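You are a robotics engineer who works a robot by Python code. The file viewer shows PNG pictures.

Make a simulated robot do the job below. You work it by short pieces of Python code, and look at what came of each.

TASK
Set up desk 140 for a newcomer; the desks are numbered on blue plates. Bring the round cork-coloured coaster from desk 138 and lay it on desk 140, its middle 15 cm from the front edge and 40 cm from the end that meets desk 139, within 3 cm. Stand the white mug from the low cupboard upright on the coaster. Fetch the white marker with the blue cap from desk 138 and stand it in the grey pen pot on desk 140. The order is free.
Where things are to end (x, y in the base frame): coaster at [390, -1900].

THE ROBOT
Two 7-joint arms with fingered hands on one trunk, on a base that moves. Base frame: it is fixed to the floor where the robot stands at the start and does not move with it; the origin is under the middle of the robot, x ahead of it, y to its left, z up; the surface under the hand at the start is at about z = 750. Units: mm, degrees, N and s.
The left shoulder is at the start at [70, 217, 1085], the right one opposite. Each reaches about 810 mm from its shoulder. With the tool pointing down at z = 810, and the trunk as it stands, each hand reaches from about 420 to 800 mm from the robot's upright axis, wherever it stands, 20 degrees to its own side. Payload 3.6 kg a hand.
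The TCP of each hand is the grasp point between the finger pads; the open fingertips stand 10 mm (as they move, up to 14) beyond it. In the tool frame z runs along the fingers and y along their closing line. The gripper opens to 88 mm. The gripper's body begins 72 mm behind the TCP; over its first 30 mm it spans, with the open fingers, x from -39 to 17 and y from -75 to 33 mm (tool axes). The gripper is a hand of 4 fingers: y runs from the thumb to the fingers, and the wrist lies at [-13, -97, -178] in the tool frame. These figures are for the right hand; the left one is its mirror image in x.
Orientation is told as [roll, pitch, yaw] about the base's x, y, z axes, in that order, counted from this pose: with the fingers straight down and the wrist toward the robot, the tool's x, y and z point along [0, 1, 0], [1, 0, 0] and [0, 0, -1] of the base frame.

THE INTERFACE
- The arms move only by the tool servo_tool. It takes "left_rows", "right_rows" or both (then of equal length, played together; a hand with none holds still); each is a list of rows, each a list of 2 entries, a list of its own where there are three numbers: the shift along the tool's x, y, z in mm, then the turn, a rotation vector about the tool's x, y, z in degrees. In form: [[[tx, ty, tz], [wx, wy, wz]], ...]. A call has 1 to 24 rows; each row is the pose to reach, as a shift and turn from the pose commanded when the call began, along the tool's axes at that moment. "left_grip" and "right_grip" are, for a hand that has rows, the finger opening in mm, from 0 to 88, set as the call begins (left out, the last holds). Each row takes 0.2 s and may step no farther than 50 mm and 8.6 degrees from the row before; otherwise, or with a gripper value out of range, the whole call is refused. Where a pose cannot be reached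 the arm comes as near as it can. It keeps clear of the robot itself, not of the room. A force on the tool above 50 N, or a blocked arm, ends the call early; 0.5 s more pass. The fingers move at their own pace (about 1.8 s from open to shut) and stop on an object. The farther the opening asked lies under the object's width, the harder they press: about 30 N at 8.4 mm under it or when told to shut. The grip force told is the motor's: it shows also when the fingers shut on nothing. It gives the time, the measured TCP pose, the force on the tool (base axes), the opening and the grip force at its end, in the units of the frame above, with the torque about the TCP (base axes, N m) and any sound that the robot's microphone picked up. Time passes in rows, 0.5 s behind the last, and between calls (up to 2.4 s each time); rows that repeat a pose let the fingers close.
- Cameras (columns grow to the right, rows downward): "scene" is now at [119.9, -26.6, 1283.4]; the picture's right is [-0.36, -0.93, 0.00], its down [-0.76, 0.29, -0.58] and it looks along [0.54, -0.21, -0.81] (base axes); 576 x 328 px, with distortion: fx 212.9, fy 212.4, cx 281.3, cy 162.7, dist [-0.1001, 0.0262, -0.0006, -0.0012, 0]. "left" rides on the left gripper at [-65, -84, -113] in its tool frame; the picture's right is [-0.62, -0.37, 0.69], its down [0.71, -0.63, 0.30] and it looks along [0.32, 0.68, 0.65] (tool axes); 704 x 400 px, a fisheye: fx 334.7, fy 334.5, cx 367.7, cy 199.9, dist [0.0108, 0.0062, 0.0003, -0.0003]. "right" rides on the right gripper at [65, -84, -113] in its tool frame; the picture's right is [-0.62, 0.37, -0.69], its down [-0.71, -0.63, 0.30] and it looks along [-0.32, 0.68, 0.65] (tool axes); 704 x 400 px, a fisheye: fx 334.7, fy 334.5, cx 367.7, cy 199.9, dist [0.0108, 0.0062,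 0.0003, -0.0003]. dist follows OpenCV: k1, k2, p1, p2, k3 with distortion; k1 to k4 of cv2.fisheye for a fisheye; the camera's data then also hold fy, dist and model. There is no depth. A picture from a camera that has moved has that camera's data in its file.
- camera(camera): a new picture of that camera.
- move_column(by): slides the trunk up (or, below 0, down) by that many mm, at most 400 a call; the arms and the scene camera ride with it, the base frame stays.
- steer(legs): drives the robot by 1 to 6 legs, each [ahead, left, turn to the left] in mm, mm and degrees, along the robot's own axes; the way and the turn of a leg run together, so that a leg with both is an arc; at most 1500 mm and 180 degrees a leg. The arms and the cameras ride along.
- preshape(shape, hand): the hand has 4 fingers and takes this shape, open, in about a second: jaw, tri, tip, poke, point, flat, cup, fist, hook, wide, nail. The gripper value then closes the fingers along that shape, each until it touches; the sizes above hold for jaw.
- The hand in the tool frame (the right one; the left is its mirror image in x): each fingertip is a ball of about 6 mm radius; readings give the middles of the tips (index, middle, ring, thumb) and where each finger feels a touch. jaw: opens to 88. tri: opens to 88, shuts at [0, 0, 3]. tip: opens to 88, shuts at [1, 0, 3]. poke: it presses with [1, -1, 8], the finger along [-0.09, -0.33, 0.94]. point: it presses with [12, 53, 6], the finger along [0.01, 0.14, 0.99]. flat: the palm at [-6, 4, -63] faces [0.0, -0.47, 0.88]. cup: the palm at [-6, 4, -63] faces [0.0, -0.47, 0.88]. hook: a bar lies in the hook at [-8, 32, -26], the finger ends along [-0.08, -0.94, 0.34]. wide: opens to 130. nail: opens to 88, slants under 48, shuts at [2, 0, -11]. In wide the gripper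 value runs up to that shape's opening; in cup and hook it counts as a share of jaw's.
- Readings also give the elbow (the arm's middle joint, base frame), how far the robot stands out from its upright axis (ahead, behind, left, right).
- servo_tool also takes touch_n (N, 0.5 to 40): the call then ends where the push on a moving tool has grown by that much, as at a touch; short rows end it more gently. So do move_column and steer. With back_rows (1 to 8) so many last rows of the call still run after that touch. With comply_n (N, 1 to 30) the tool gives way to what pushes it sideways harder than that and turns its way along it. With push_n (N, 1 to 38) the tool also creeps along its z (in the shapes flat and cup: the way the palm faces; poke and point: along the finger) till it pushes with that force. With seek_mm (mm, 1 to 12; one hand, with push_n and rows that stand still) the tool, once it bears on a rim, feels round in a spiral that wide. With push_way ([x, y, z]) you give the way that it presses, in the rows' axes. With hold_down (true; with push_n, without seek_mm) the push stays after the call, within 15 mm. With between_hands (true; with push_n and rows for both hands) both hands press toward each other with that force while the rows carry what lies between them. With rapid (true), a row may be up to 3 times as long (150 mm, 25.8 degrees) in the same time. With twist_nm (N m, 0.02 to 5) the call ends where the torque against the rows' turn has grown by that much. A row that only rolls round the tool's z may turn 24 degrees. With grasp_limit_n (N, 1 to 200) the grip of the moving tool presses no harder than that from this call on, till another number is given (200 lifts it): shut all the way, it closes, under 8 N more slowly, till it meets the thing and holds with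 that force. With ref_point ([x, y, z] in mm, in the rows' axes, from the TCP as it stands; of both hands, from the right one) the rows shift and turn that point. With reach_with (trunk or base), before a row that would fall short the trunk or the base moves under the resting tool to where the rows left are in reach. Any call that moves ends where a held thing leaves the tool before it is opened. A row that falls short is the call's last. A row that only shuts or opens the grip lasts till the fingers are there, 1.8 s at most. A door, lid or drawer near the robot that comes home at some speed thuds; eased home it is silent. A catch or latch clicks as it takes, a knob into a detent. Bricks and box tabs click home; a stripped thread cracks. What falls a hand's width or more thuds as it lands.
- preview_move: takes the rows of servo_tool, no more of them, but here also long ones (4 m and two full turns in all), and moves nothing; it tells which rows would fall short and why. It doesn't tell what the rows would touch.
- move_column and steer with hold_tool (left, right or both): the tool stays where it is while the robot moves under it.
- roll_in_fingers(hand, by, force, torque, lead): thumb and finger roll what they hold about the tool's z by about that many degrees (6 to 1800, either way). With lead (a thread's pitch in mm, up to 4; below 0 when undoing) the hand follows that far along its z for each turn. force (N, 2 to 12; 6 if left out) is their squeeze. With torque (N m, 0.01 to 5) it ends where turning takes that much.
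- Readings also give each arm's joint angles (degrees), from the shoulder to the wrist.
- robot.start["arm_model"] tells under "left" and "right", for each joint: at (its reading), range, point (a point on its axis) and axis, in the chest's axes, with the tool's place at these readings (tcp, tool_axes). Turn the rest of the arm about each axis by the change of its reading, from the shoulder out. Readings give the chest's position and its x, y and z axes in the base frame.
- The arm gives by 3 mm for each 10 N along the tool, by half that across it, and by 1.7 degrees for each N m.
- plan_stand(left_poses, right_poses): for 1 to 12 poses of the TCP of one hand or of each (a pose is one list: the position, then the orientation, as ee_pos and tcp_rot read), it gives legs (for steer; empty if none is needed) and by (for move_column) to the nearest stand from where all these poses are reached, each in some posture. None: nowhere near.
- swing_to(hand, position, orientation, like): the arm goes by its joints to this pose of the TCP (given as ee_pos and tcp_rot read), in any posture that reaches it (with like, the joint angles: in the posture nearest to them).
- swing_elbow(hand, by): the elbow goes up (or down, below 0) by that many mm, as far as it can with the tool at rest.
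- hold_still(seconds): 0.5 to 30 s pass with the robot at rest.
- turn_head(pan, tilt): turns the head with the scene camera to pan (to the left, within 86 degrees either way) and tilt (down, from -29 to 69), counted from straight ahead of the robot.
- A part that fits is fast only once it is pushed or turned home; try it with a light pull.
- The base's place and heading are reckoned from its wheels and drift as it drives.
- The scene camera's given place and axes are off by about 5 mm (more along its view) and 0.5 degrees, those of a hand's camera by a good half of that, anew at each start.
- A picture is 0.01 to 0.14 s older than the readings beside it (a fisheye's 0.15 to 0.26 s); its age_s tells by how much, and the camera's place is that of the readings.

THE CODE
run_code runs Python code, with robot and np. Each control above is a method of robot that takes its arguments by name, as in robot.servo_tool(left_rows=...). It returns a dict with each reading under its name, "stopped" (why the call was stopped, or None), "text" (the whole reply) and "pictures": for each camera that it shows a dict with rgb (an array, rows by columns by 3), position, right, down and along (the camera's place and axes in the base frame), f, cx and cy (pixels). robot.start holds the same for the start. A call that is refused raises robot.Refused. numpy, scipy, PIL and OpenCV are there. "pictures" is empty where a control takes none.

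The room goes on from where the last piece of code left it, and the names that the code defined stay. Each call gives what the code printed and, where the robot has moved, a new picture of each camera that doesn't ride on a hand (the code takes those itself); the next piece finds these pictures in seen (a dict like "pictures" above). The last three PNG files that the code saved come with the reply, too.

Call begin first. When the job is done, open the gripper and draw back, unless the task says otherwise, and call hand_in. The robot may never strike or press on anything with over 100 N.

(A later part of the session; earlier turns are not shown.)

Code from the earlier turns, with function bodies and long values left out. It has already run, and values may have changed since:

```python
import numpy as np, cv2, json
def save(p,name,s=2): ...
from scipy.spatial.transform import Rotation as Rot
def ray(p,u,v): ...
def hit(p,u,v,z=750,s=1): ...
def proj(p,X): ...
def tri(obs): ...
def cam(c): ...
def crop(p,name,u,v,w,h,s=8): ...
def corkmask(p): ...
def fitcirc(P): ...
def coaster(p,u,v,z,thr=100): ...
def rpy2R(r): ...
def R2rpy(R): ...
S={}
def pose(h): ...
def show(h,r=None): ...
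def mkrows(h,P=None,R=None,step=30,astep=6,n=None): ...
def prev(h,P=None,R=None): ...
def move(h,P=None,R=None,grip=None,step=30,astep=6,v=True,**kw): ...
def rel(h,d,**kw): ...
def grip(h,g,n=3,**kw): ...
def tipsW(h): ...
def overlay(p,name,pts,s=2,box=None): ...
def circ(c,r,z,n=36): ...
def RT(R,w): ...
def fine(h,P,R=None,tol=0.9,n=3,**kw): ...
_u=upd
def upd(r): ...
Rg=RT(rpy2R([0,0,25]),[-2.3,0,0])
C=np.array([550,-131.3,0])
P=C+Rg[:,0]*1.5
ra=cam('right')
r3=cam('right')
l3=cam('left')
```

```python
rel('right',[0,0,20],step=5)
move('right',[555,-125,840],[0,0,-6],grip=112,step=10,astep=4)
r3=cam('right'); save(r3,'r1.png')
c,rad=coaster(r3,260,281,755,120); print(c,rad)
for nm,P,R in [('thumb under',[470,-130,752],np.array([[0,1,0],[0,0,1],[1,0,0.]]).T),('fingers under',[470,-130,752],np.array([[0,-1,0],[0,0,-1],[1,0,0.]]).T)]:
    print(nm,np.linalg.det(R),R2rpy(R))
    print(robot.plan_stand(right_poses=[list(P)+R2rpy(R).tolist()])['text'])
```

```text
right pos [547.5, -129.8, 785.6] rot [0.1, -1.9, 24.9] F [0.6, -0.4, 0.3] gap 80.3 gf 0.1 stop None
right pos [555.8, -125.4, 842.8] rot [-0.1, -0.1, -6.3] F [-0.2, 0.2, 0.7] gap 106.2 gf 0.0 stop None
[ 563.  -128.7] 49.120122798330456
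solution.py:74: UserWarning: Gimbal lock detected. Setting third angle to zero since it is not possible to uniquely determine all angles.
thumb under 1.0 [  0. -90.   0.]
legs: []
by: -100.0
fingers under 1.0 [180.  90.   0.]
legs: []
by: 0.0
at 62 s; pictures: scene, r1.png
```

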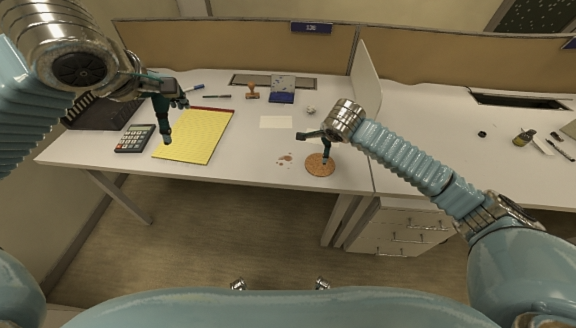

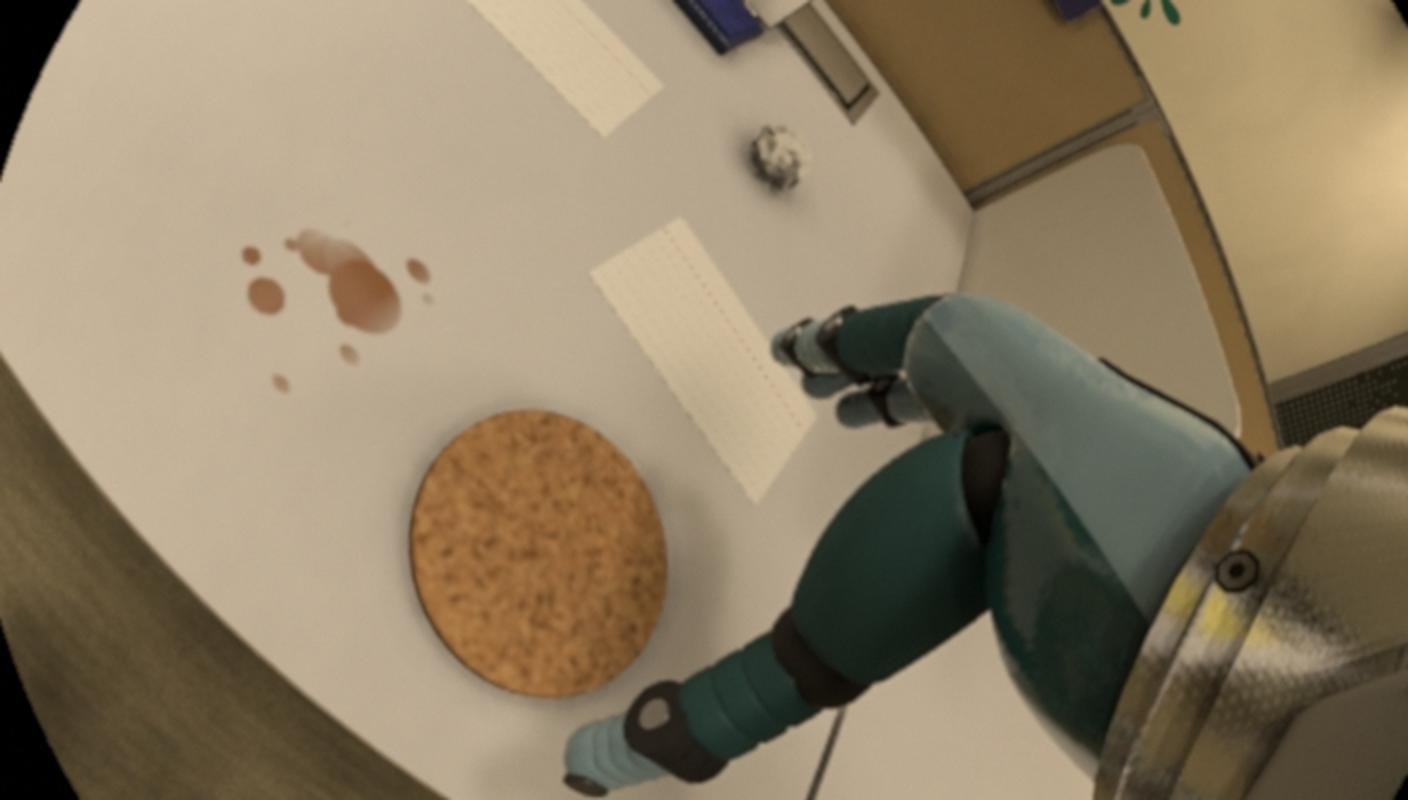

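```python
import warnings; warnings.filterwarnings('ignore')
from scipy.optimize import least_squares
def edgepts(p,segs,z):
    # segs: list of (u0,v0,u1,v1) native px, strongest gradient along each
    g=cv2.GaussianBlur(p['rgb'].astype(np.float32).mean(2),(0,0),0.7); out=[]
    from scipy.ndimage import map_coordinates
    for u0,v0,u1,v1 in segs:
        t=np.linspace(0,1,200); U=u0+(u1-u0)*t; V=v0+(v1-v0)*t
        val=map_coordinates(g,[V,U],order=3); k=np.argmax(np.abs(np.gradient(val))[3:-3])+3
        out.append(hit(p,U[k],V[k],z))
    return np.array(out)
E=edgepts(r3,[(u-8,v+8,u+8,v-8) for u,v in [(12,192),(50,243),(100,298),(150,345),(200,384)]],750); print(E)
print(np.polyfit(E[:,1],E[:,0],1).tolist())
AM=robot.start['arm_model']
def fk(h,q):
    m=AM[h]; R=np.eye(3); t=np.zeros(3); pts=[]
    for i in range(7):
        a=np.array(m['axis'][i]); a=a/np.linalg.norm(a); p=np.array(m['point'][i])
        pts.append(R@p+t)
        Ri=Rot.from_rotvec(a*np.radians(q[i]-m['at'][i])).as_matrix()
        t=t+R@(p-Ri@p); R=R@Ri
    return R@np.array(m['tcp'])+t, R@np.array(m['tool_axes']).T, np.array(pts)
def chest(): return np.array(S['chest position']),np.array(S['chest axes']).T
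def ik(h,P,R,q0=None,ch=None,w=0.02):
    cp,cR=ch or chest(); P=cR.T@(np.array(P)-cp); R=cR.T@R
    rg=np.array(AM[h]['range']); q0=np.clip(np.array(S[h+'_joint angles'] if q0 is None else q0,float),rg[:,0]+3.1,rg[:,1]-3.1)
    def f(q):
        p,r,_=fk(h,q); return np.r_[p-P,Rot.from_matrix(r.T@R).as_rotvec(degrees=True)*3,w*(q-q0)]
    s=least_squares(f,q0,bounds=(rg[:,0]+3,rg[:,1]-3),max_nfev=60)
    pts=fk(h,s.x)[2]@cR.T+cp
    return s.x,np.linalg.norm(s.fun[:6]),pts
def iks(h,P,R,n=25,ch=None):
    rg=np.array(AM[h]['range']); rs=np.random.RandomState(0); out=[]
    for i in range(n):
        q0=rg[:,0]+(rg[:,1]-rg[:,0])*rs.uniform(.1,.9,7); q0[:4]=[rs.uniform(-10,60),rs.uniform(10,60),rs.uniform(-60,20),90]
        q,e,pts=ik(h,P,R,q0,ch)
        if e<2: out.append((np.min(np.minimum(q-rg[:,0],rg[:,1]-q)),q,pts))
    out.sort(key=lambda a:-a[0])
    for m,q,pts in out[:6]: print(round(m),q,'elbow',pts[3],'wrist',pts[5])
    return out
cp,cR=chest(); p,R,pts=fk('right',S['right_joint angles']); print(cR@p+cp,S['right_ee_pos'],pts@cR.T+cp)
def Rz(a): return Rot.from_euler('z',a,degrees=True).as_matrix()
Rtu=np.array([[0,1,0],[0,0,1],[1,0,0.]]).T; Rfu=np.array([[0,-1,0],[0,0,-1],[1,0,0.]]).T
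for nm,R in(('tu',Rtu),('fu',Rfu)):
    for back,dz in((0,0),(150,-100)):
        print(nm,back,dz); iks('right',[460,-130,752],Rz(-6)@R,n=14,ch=(cp+[-back,0,dz],cR))
```

```text
[[ 495.5   32.   750. ]
 [ 491.1   -4.8  750. ]
 [ 486.1  -45.3  750. ]
 [ 481.2  -82.7  750. ]
 [ 476.9 -119.5  750. ]]
[0.1234481175375604, 491.61492744617965]
[ 554.4 -123.1  842.7] [555.8, -125.4, 842.8] [[  68.5 -148.1 1085.4]
 [  68.5 -216.1 1085.4]
 [ 119.1 -269.2 1046.3]
 [ 259.2 -374.3  957.9]
 [ 338.4 -302.8  969.6]
 [ 456.6 -124.9 1020.5]
 [ 489.5 -128.5  976.6]]
tu 0 0
41 [ -8.1  18.7 -38.3  83.   44.6  73.7 -39.9] elbow [  53.4 -287.8  816.5] wrist [ 281.8 -123.9  655.1]
40 [ -9.   17.5 -36.5  83.   42.7  72.8 -38.9] elbow [  49.3 -282.9  815.6] wrist [ 281.8 -124.   655.1]
38 [-10.7  15.2 -33.3  83.   39.   71.2 -37. ] elbow [  42.1 -273.5  814. ] wrist [ 281.8 -123.9  655.1]
35 [  -4.6   22.4  -44.4   83.  -129.1  -76.9  137.1] elbow [  68.1 -302.9  820.6] wrist [ 281.8 -123.9  655.2]
30 [   5.5   29.4  -60.3   83.  -115.5  -85.3  131.7] elbow [ 107.  -330.1  834. ] wrist [ 281.8 -123.9  655.2]
29 [-15.5   6.2 -22.2  83.   24.8  66.6 -29. ] elbow [  20.7 -235.3  811.5] wrist [ 281.8 -124.   655.1]
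tu 150 -100
43 [  26.4   27.1  -58.5   79.4 -101.9  -69.7  128.7] elbow [  47.  -320.5  761.3] wrist [ 281.8 -123.9  655.2]
43 [  23.3   25.2  -53.5   79.4 -106.2  -66.8  129.5] elbow [  37.5 -313.2  752.9] wrist [ 281.8 -123.9  655.2]
41 [ 31.6  29.5 -66.4  79.4 -95.7 -74.1 128. ] elbow [  61.6 -329.4  774.9] wrist [ 281.8 -123.9  655.2]
38 [  14.1   16.7  -37.1   79.5 -122.9  -57.3  134.4] elbow [   6.9 -279.   728.7] wrist [ 281.8 -123.9  655.2]
36 [ 11.7  13.4 -32.1  79.4  50.9  54.4 -43.1] elbow [  -2.  -265.1  722.9] wrist [ 281.8 -123.9  655.1]
33 [  9.5   9.6 -27.1  79.5  44.   51.7 -39.9] elbow [ -10.3 -249.5  718.1] wrist [ 281.8 -123.9  655.2]
fu 0 0
21 [ 29.   46.9 -76.4 122.7 -14.8 -78.  -91.5] elbow [ 176.3 -399.2  905.1] wrist [284.5 -98.9 848.9]
21 [ 38.1  47.9 -85.7 122.7 -11.9 -79.3 -86.1] elbow [ 198.3 -402.3  923.7] wrist [284.5 -98.9 848.8]
21 [  -9.9   25.3  -36.9  122.7  -28.6  -65.5 -123.7] elbow [  47.3 -318.7  827.2] wrist [284.5 -98.9 848.9]
21 [ 29.3  47.  -76.7 122.7 -14.7 -78.  -91.4] elbow [ 177.  -399.4  905.7] wrist [284.5 -98.9 848.9]
21 [ 36.7  47.8 -84.2 122.7 -12.4 -79.1 -86.9] elbow [ 194.9 -402.   920.7] wrist [284.5 -98.9 848.9]
21 [ 30.9  47.2 -78.4 122.7 -14.1 -78.3 -90.4] elbow [ 181.1 -400.2  909.1] wrist [284.5 -98.9 848.9]
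fu 150 -100
38 [  45.7   37.1  -62.9  106.4    7.8  -74.3 -110.7] elbow [  97.1 -362.7  829.6] wrist [284.5 -98.9 848.9]
38 [  50.    38.7  -67.9  106.4    9.8  -73.8 -107.3] elbow [ 104.3 -368.3  844.1] wrist [284.5 -98.9 848.8]
38 [  51.9   39.2  -70.   106.4   10.6  -73.5 -105.9] elbow [ 107.2 -370.2  850.1] wrist [284.5 -98.9 848.8]
38 [ 64.6  41.4 -84.5 106.4  15.8 -71.5 -97.1] elbow [ 124.8 -377.8  890.8] wrist [284.5 -98.9 848.9]
38 [  39.    33.8  -55.2  106.4    4.3  -74.9 -116.4] elbow [  84.7 -350.7  806.8] wrist [284.5 -98.9 848.9]
38 [  59.3   40.8  -78.5  106.4   13.8  -72.4 -100.7] elbow [ 117.9 -375.8  874. ] wrist [284.5 -98.9 848.9]
at 62 s; pictures: none, as the robot has not moved
```

```python
nrm=Rz(-6.5)@np.array([1.,0,0]); lft=Rz(-6.5)@np.array([0,1.,0])
C=np.array([563.5,-128.7,0]); P=C+lft*2
Rg=RT(rpy2R([0,0,-6.5]),[1,0,0])
fine('right',np.r_[P[:2],764],Rg,grip=116,step=12)
move('right',np.r_[P[:2],746],Rg,step=1.5,touch_n=2.5); print(S['right_fingertips'],S.get('right_touch'))
r3=cam('right'); crop(r3,'r0.png',200,140,270,260,4)
if S['right_ee_pos'][2]<753:
    r=rel('right',-nrm*45,step=3,push_n=1.5); print(S['right_fingertips'],S.get('right_touch'))
r3=cam('right'); crop(r3,'r1.png',200,140,270,260,4); l3=cam('left'); crop(l3,'c1.png',544,0,160,140,7)
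```

```text
right pos [566.0, -126.3, 763.5] rot [-0.3, 1.0, -6.6] F [-0.2, 0.4, 0.6] gap 115.8 gf 0.0 stop None
right pos [563.7, -126.7, 751.4] rot [0.0, 0.9, -6.4] F [-0.2, 0.7, 0.3] gap 116.7 gf 0.1 stop stopped in row 12 (right hand): the force on the tool changed by as much as was asked; the commanded pose now lies on the row's line, as far along as the tool got
[[5.1, 63.5, -7.2], [-9.2, 63.4, -5.4], [-21.7, 63.7, -9.9], [-0.6, -63.7, -7.4]] [None, [-7.2, 67.9, -0.1], None, None]
right pos [520.0, -120.6, 751.3] rot [0.1, 0.8, -6.4] F [0.0, 0.8, 2.1] gap 116.6 gf 0.0 stop None
[[5.1, 63.5, -7.2], [-8.6, 63.9, -5.2], [-21.7, 63.7, -9.9], [-0.6, -63.7, -7.4]] [None, [-7.2, 67.2, 1.0], None, None]
at 71 s; pictures: scene, r0.png, r1.png, c1.png
```

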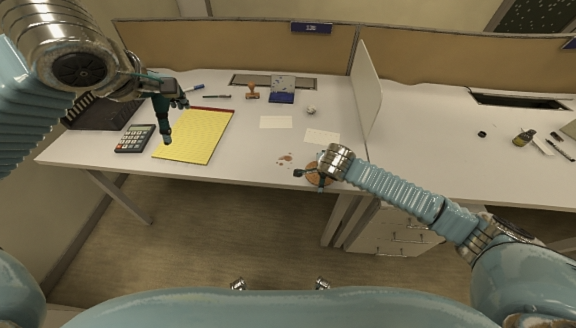

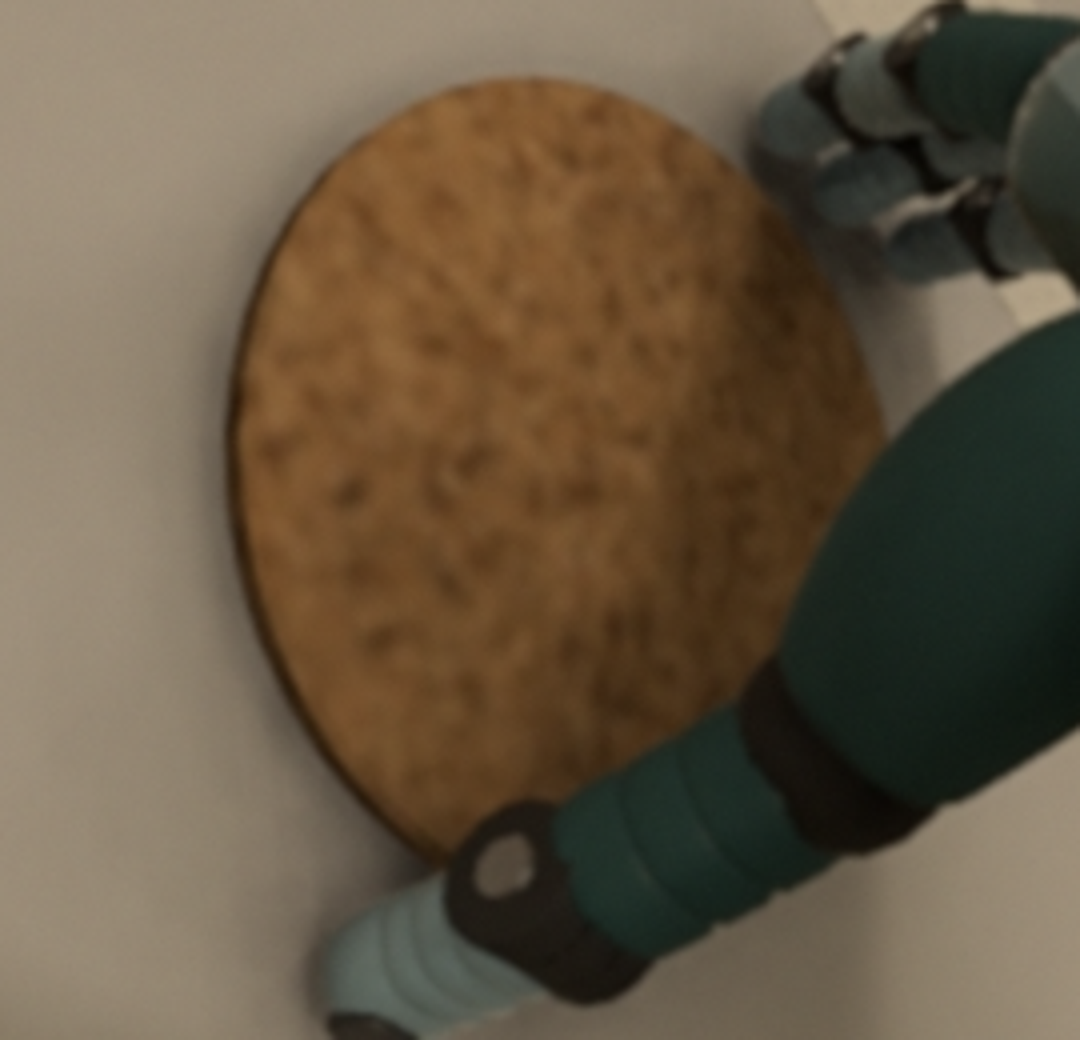

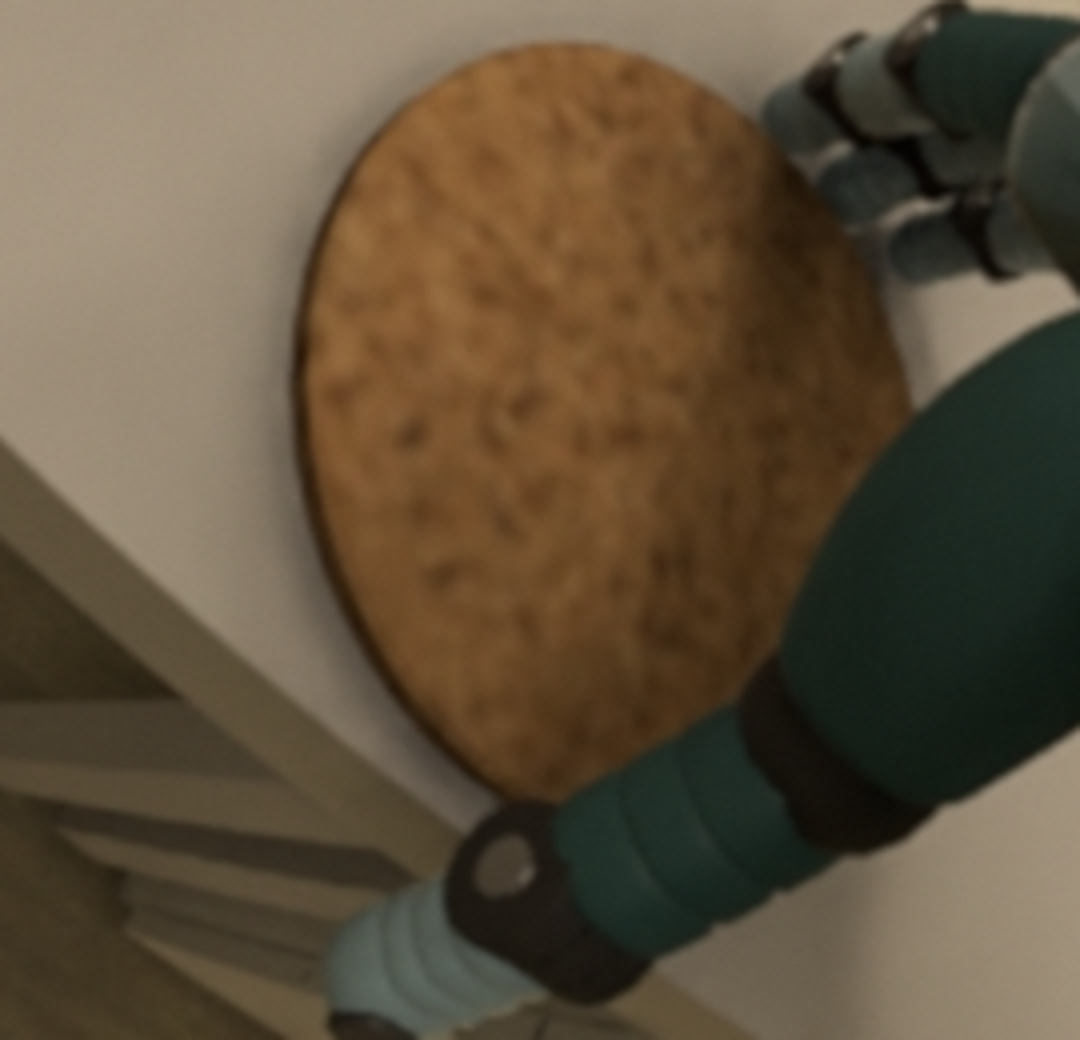

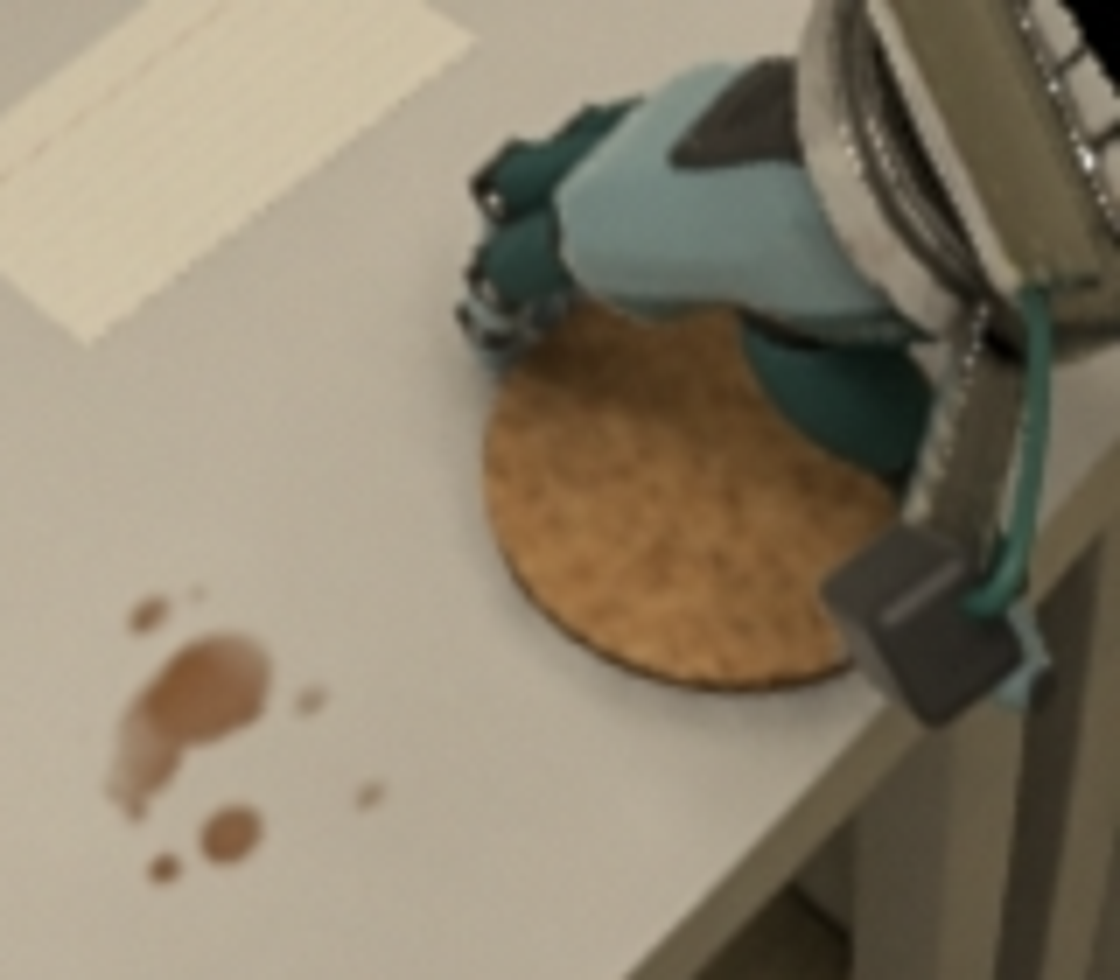

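```python
def hc(p,pts,z,u0,v0,s): return np.array([hit(p,u0+(u+.5)/s-.5,v0+(v+.5)/s-.5,z) for u,v in pts])
c,rad=fitcirc(hc(r3,[(305,380),(330,230),(420,92),(560,41),(690,80),(800,175),(880,310),(345,590),(420,705),(510,785)],755.5,200,140,4))
E=hc(r3,[(10,445),(200,620),(400,785),(740,1028)],750,200,140,4); print(c,rad,E)
din=(np.r_[c,0]-E[2])@nrm; print('inside',din)
d=min(36,din-16)
r=rel('right',-nrm*d,step=2,push_n=1.5)
rel('right',nrm*3+[0,0,3],step=2)
rel('right',[0,0,70],step=8)
r3=cam('right'); save(r3,'r1.png'); l3=cam('left'); crop(l3,'c1.png',544,0,160,160,6)
```

```text
[ 528.6 -123.2] 47.90019122451032 [[ 482.4  -63.6  750. ]
 [ 479.7  -86.8  750. ]
 [ 476.8 -112.8  750. ]
 [ 470.6 -168.   750. ]]
inside 52.6345960723536
right pos [484.1, -116.5, 751.5] rot [0.1, 0.9, -6.3] F [0.8, -0.5, 2.1] gap 116.5 gf 0.0 stop None
right pos [486.8, -117.1, 754.9] rot [0.1, 1.0, -6.4] F [-0.1, 0.8, 0.7] gap 116.5 gf 0.0 stop None
right pos [485.9, -117.0, 824.2] rot [0.1, 1.0, -6.3] F [0.5, 0.3, -0.2] gap 116.4 gf 0.1 stop None
at 78 s; pictures: scene, r1.png, c1.png
```

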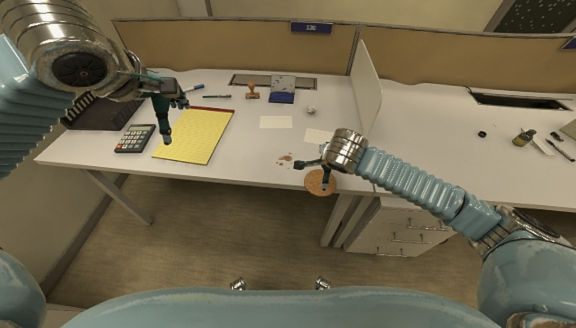

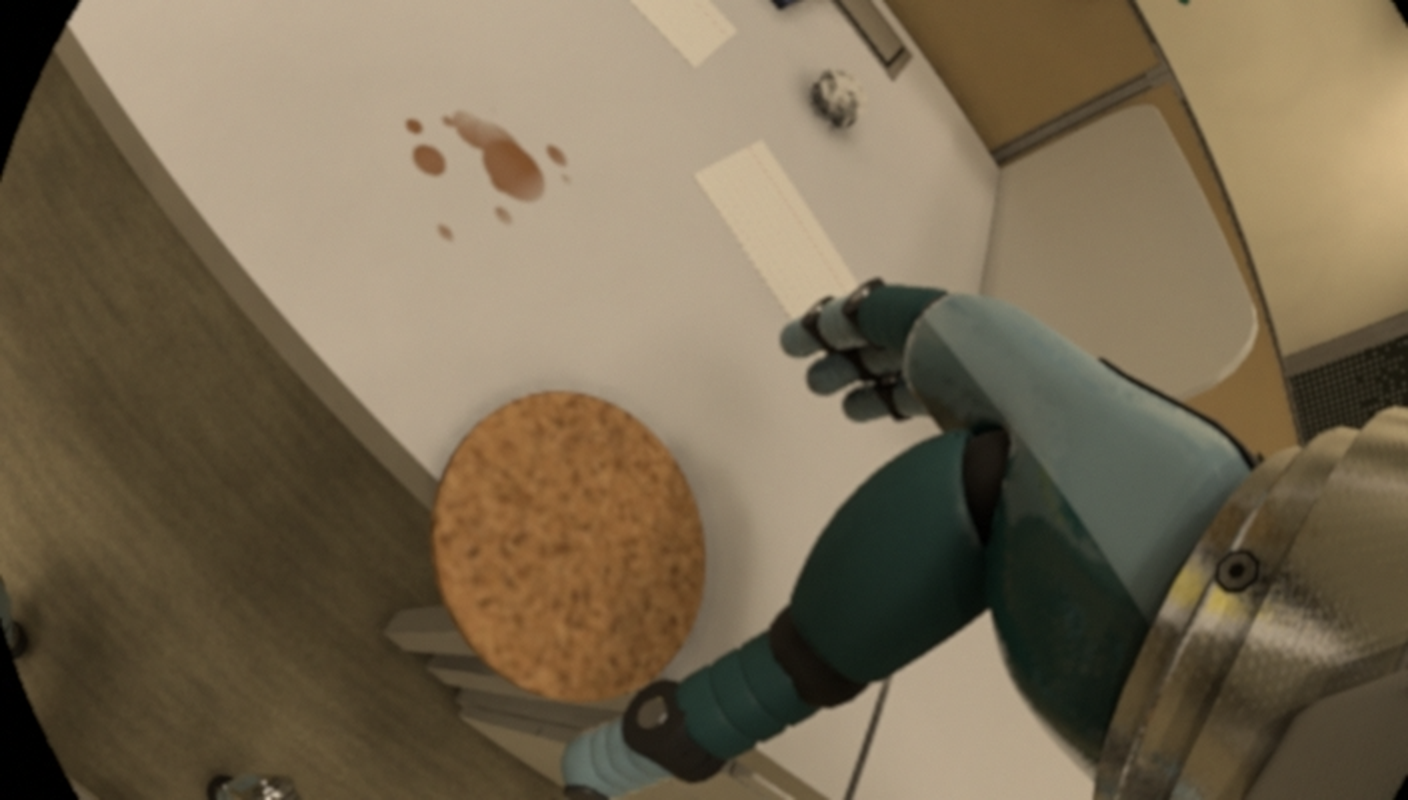

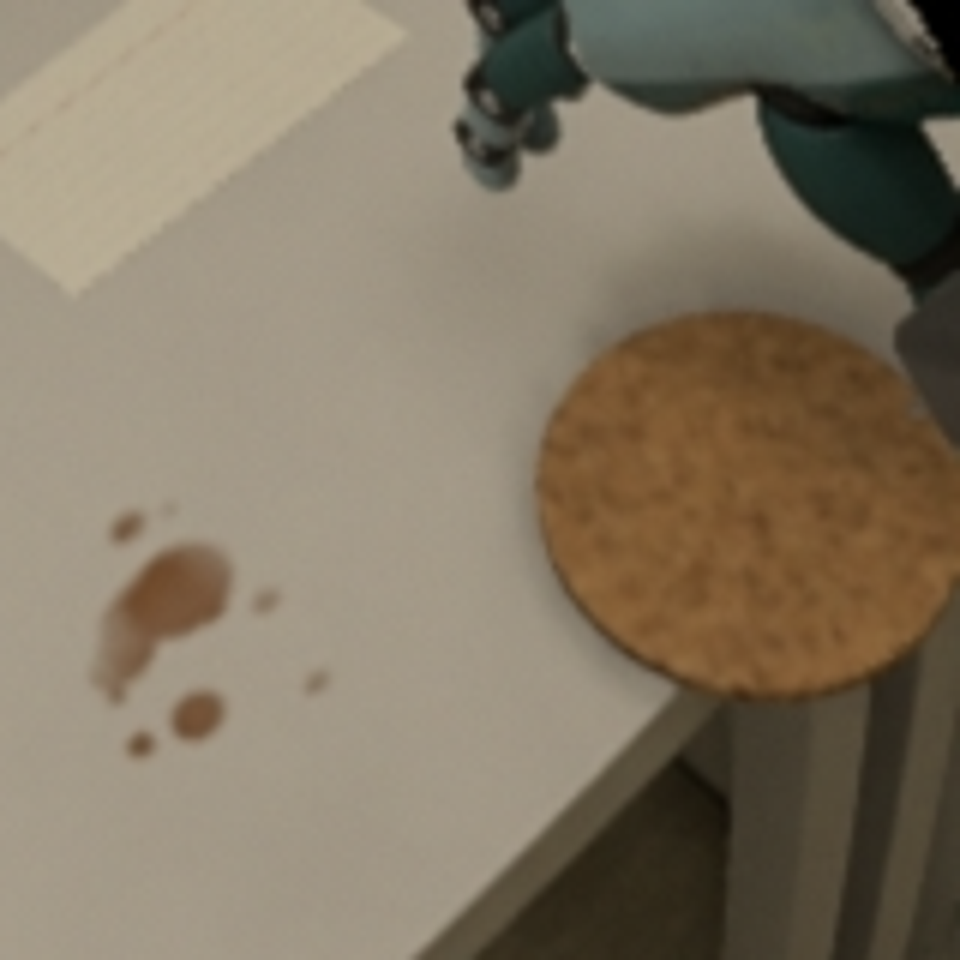

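```python
print(coaster(r3,285,273,755.5,140))
E=edgepts(r3,[(u-3,v+3,u+6,v-6) for u,v in [(60,47),(100,104),(150,167),(200,222)]],750); print(E)
rel('right',[0,-40,170],step=25)
upd(robot.preshape(shape='jaw',hand='right'))
r=upd(robot.steer(legs=[[-200,0,0]])); print(S['robot x, y, heading'],S['stopped'])
Rp=Rz(-6.5)@Rfu
P=np.array([370,-150,930.])
o=iks('right',P,Rp,n=12)
q,e,pts=ik('right',P,Rp,[50,38,-66,106,9,-74,-108]); print(q,e,pts[3])
q2,e,pts=ik('right',[460,-118,752],Rp,q); print(q2,e,pts[3])
print(R2rpy(Rp), np.abs(rpy2R(R2rpy(Rp))-Rp).max())
```

```text
(array([ 493.6, -120.1]), np.float64(49.771009313518555))
[[500.4  87.2 750. ]
 [495.   36.6 750. ]
 [489.6 -13.6 750. ]
 [484.9 -56.9 750. ]]
right pos [486.5, -157.8, 994.1] rot [0.0, 1.0, -6.3] F [0.4, -1.0, 0.0] gap 116.4 gf 0.0 stop None
[-199.3, 2.4, -0.1] None
22 [  46.9   43.8  -56.1  122.1   15.1  -85.9 -113.5] elbow [  40.8 -392.1  950. ] wrist [ 194.8 -117.4 1026.9]
22 [  50.3   45.3  -59.7  122.1   16.7  -85.2 -111.1] elbow [  44.6 -397.2  961.9] wrist [ 194.7 -117.4 1026.8]
22 [  52.6   46.2  -62.1  122.1   17.7  -84.8 -109.5] elbow [  46.8 -400.   969.3] wrist [ 194.7 -117.4 1026.8]
22 [  41.7   40.9  -50.7  122.1   12.4  -86.9 -117.6] elbow [  34.3 -382.3  931.3] wrist [ 194.8 -117.4 1026.9]
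22 [  41.3   40.7  -50.3  122.1   12.2  -87.  -117.9] elbow [  33.8 -381.5  929.9] wrist [ 194.8 -117.4 1026.9]
17 [  14.7    5.2  -20.8  122.1  -13.6  -86.5 -155.3] elbow [ -31.6 -232.7  825.6] wrist [ 194.8 -117.4 1026.9]
[  51.8   45.9  -61.3  122.1   17.4  -84.9 -110. ] 0.003284407511029329 [  46.1 -399.1  966.9]
[  46.7   26.5  -71.3   81.1    1.   -59.  -103.5] 0.010725353988539518 [  67.4 -316.6  914.6]
[-173.5   90.     0. ] 1.9971004017182992e-16
at 85 s; pictures: scene
```

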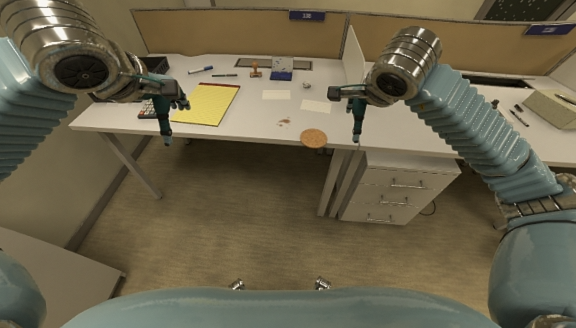

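```python
r=upd(robot.swing_to(hand='right',position=[330,-160,930],orientation=R2rpy(Rp).tolist(),like=q.tolist())); show('right'); print(S['right_joint angles'],S['right_elbow'])
move('right',[380,-112,800],Rp,grip=36,step=20)
fine('right',[410,-111,753],Rp,step=12)
r3=cam('right'); save(r3,'r1.png'); l3=cam('left'); save(l3,'l1.png')
```

```text
right pos [329.2, -159.9, 929.5] rot [-168.8, 89.8, 5.0] F [-0.2, 0.3, 0.3] gap 80.6 gf 0.1 stop None
[47.8, 51.8, -60.2, 131.5, 16.5, -86.9, -107.5] [23.5, -418.4, 970.1]
right pos [380.4, -110.1, 798.8] rot [32.9, 89.8, -153.9] F [-0.6, 0.7, 0.3] gap 36.4 gf 0.1 stop None
right pos [411.1, -111.6, 752.8] rot [27.1, 89.9, -159.8] F [0.1, -0.9, 0.2] gap 36.9 gf 0.1 stop None
at 97 s; pictures: scene, r1.png, l1.png
```

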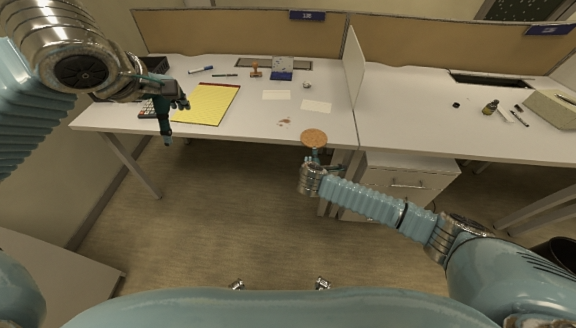

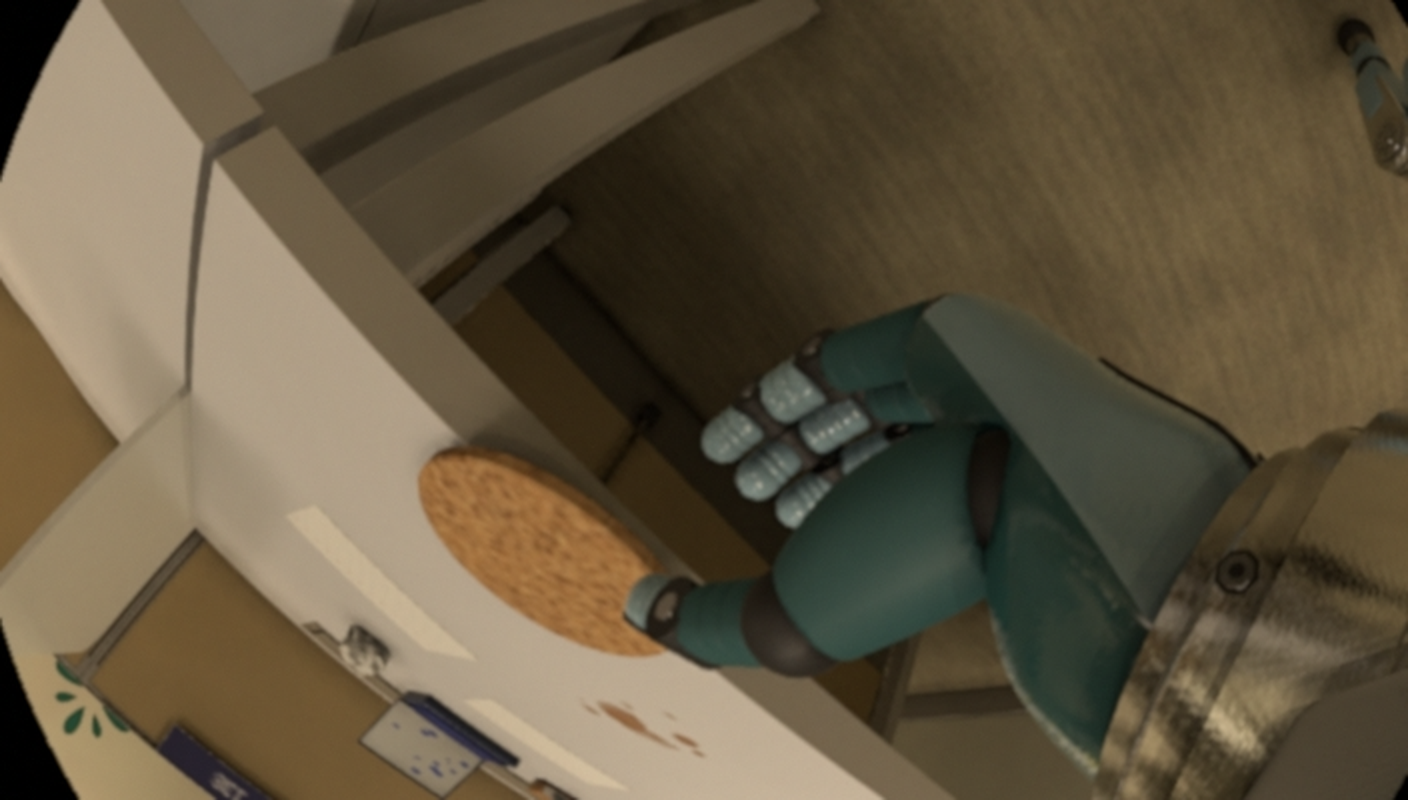

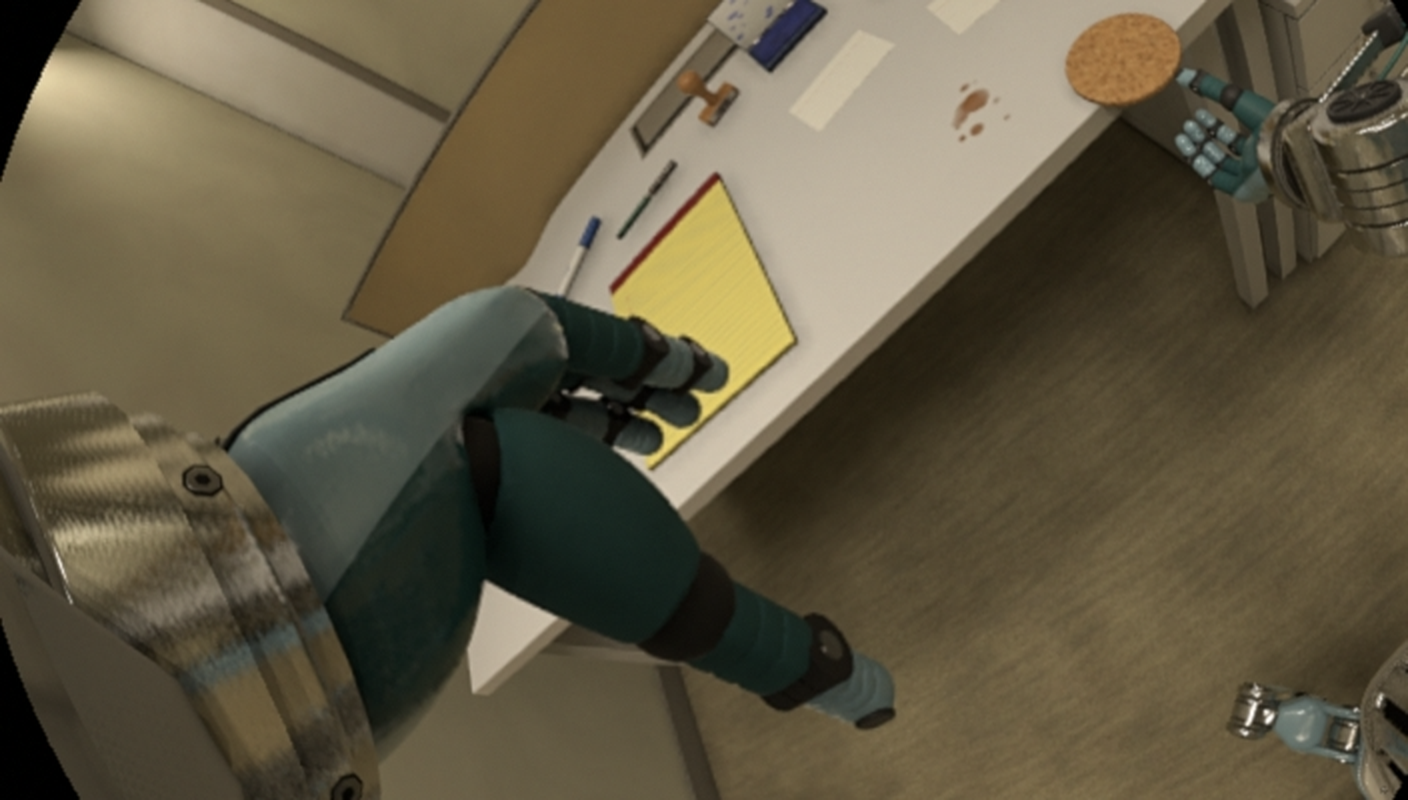

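```python
print(coaster(l3,561,30,755), coaster(seen['scene'],314,138,755), coaster(r3,270,275,755.5,130))
print(hit(r3,440,447,750,2),hit(r3,330,310,750,2),hit(r3,800,735,750,2))
C=np.array([493.6,-120.1,752.7])
P=C-nrm*16-lft*2
fine('right',P-nrm*40,Rp,step=8)
r3=cam('right'); save(r3,'r0.png')
move('right',P,Rp,step=2,touch_n=2.5); print(S['right_fingertips'],S.get('right_touch'))
if S['stopped']: rel('right',-nrm*3.5,step=2)
r3=cam('right'); crop(r3,'r1.png',200,140,270,260,4); l3=cam('left'); crop(l3,'c1.png',500,0,160,130,7)
```

```text
(array([ 491.4, -113.8]), np.float64(50.9661027574623)) (array([ 498. , -117.6]), np.float64(52.70083117353048)) (array([ 479.5, -125.4]), np.float64(47.55429588371581))
[ 476.7 -168.5  750. ] [ 462.6 -217.4  750. ] [478.6  -9.4 750. ]
right pos [438.3, -115.5, 752.5] rot [-56.6, 89.6, 116.9] F [-0.4, 0.1, -0.9] gap 36.9 gf 0.0 stop None
right pos [464.7, -118.4, 753.0] rot [37.9, 89.7, -148.4] F [1.1, 0.1, 0.3] gap 36.9 gf 0.0 stop stopped in row 16 (right hand): the force on the tool changed by as much as was asked; the commanded pose now lies on the row's line, as far along as the tool got
[[4.9, 24.7, 2.9], [-9.4, 24.1, 3.0], [-23.1, 24.8, -0.3], [0.3, -24.2, 1.9]] None
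right pos [461.3, -117.8, 752.7] rot [38.3, 89.8, -148.1] F [0.4, -0.2, 0.0] gap 36.9 gf 0.1 stop None
at 102 s; pictures: scene, r0.png, r1.png, c1.png
```

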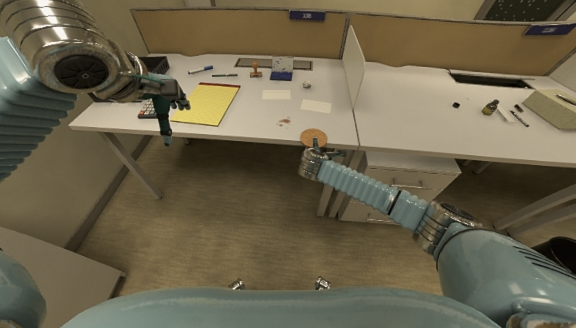

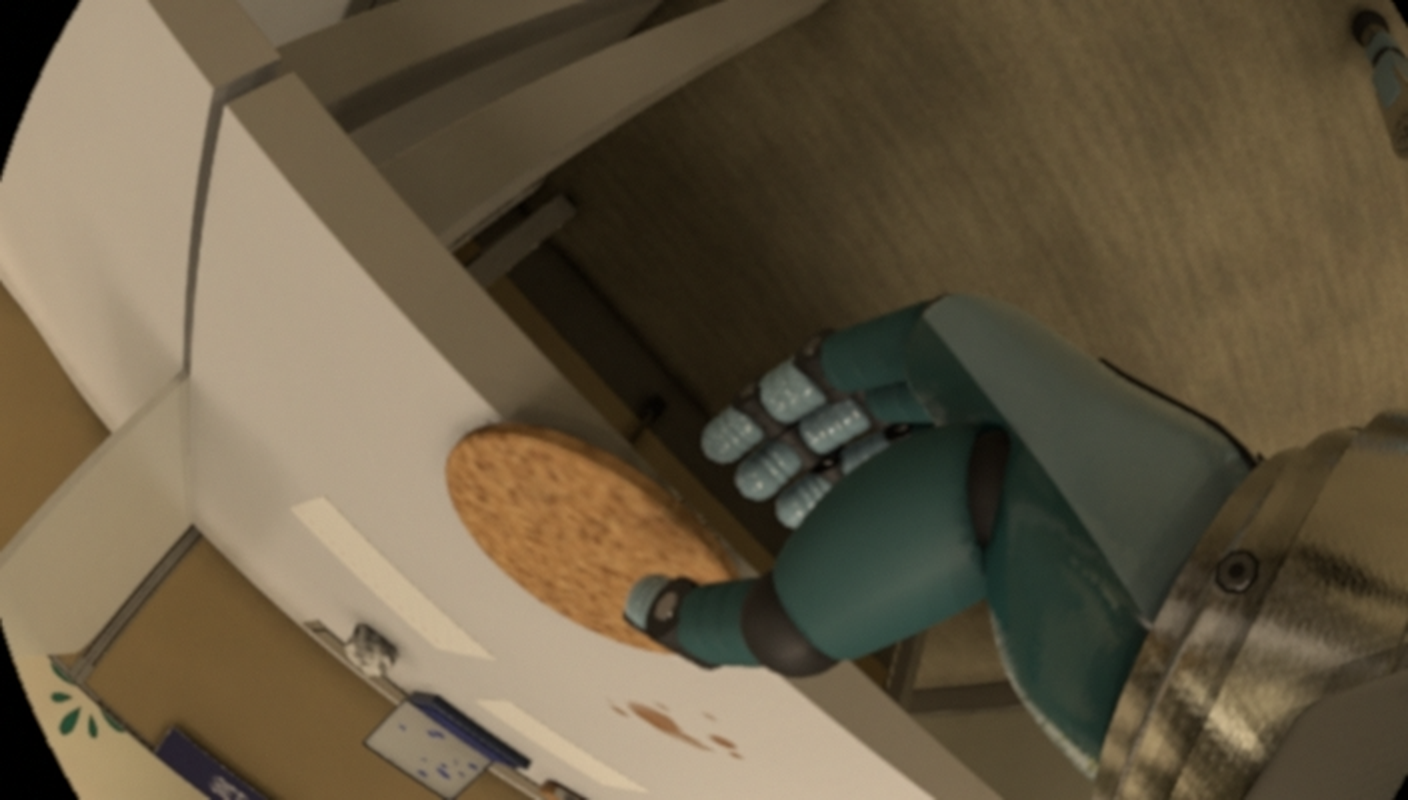

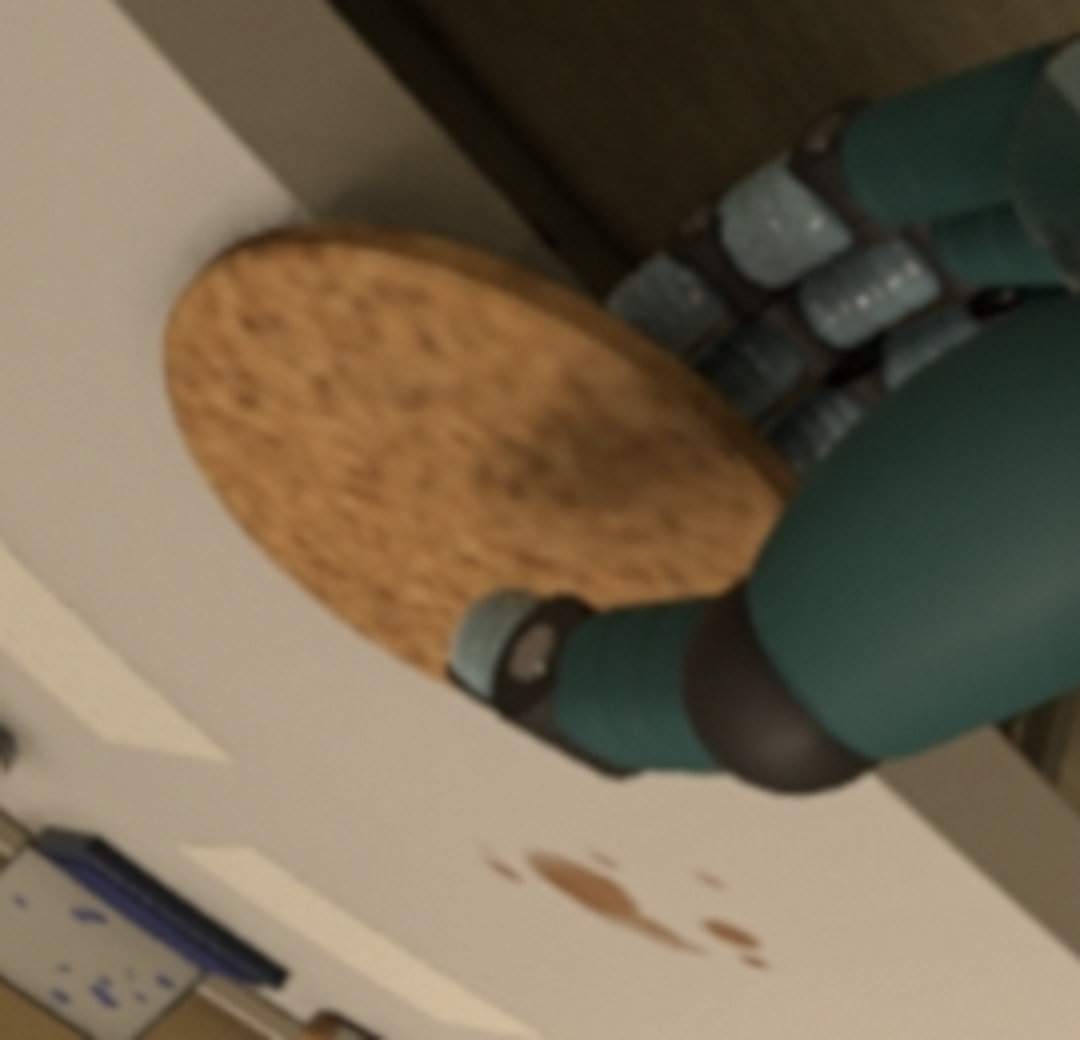

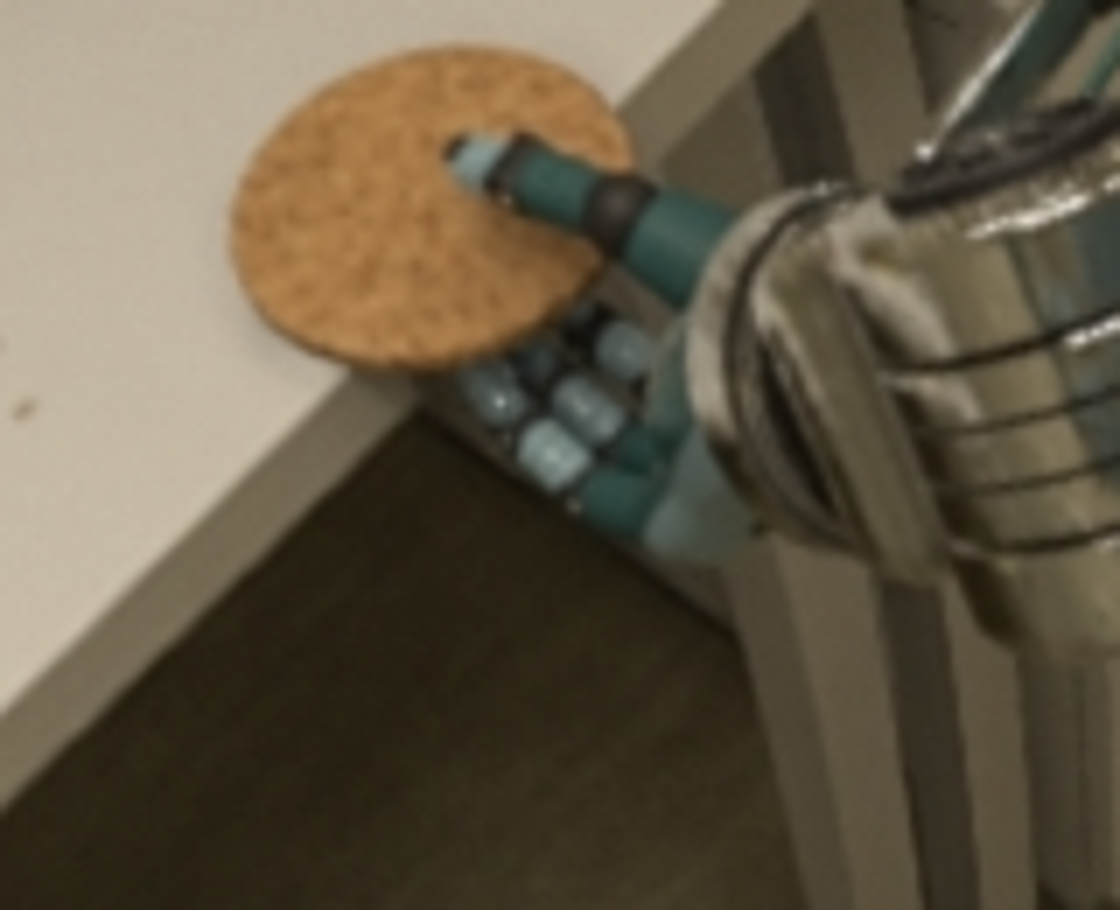

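```python
grip('right',14,n=3)
grip('right',0,n=8,grasp_limit_n=14); print(S.get('right_touch'))
r3=cam('right'); crop(r3,'r0.png',200,140,270,260,4)
if S['right_finger_gap']>1.5 or S.get('right_touch'):
    rel('right',[0,0,12],step=2); print(S['right_fingertips'],S.get('right_touch'))
r3=cam('right'); crop(r3,'r1.png',200,140,270,260,4); l3=cam('left'); crop(l3,'c1.png',500,0,160,130,7)
```

```text
right pos [461.4, -117.9, 752.6] rot [39.4, 89.7, -147.0] F [0.3, -0.3, -0.4] gap 13.9 gf 0.1 stop None
[[4.8, 12.3, 4.5], [-8.4, 12.8, 4.1], [-22.7, 12.0, 0.3], [-0.4, -13.0, 2.0]]
right pos [461.2, -118.5, 754.5] rot [62.9, 89.7, -123.6] F [1.0, 0.8, 1.8] gap 1.0 gf 13.6 stop None
[[5.8, 5.1, 3.3], [-8.8, 5.7, 2.9], [-22.8, 2.9, 0.6], [1.4, -9.4, 2.3]]
[[6.8, 0.9, 3.6], [-7.4, -0.6, 2.4], [-22.8, -0.9, 1.4], [-0.4, -4.8, 2.8]]
right pos [460.7, -119.7, 764.1] rot [34.3, 89.8, -152.2] F [0.2, 0.6, -0.1] gap 0.2 gf 14.1 stop None
[[3.8, 7.0, 5.0], [-9.6, 4.4, 3.2], [-23.3, 1.0, -0.9], [1.5, -8.0, 1.7]] [[5.0, 3.4, 3.5], [-7.4, 0.4, 3.5], [-22.2, -2.3, 0.2], [0.7, -4.6, 2.1]]
at 109 s; pictures: scene, r0.png, r1.png, c1.png
```

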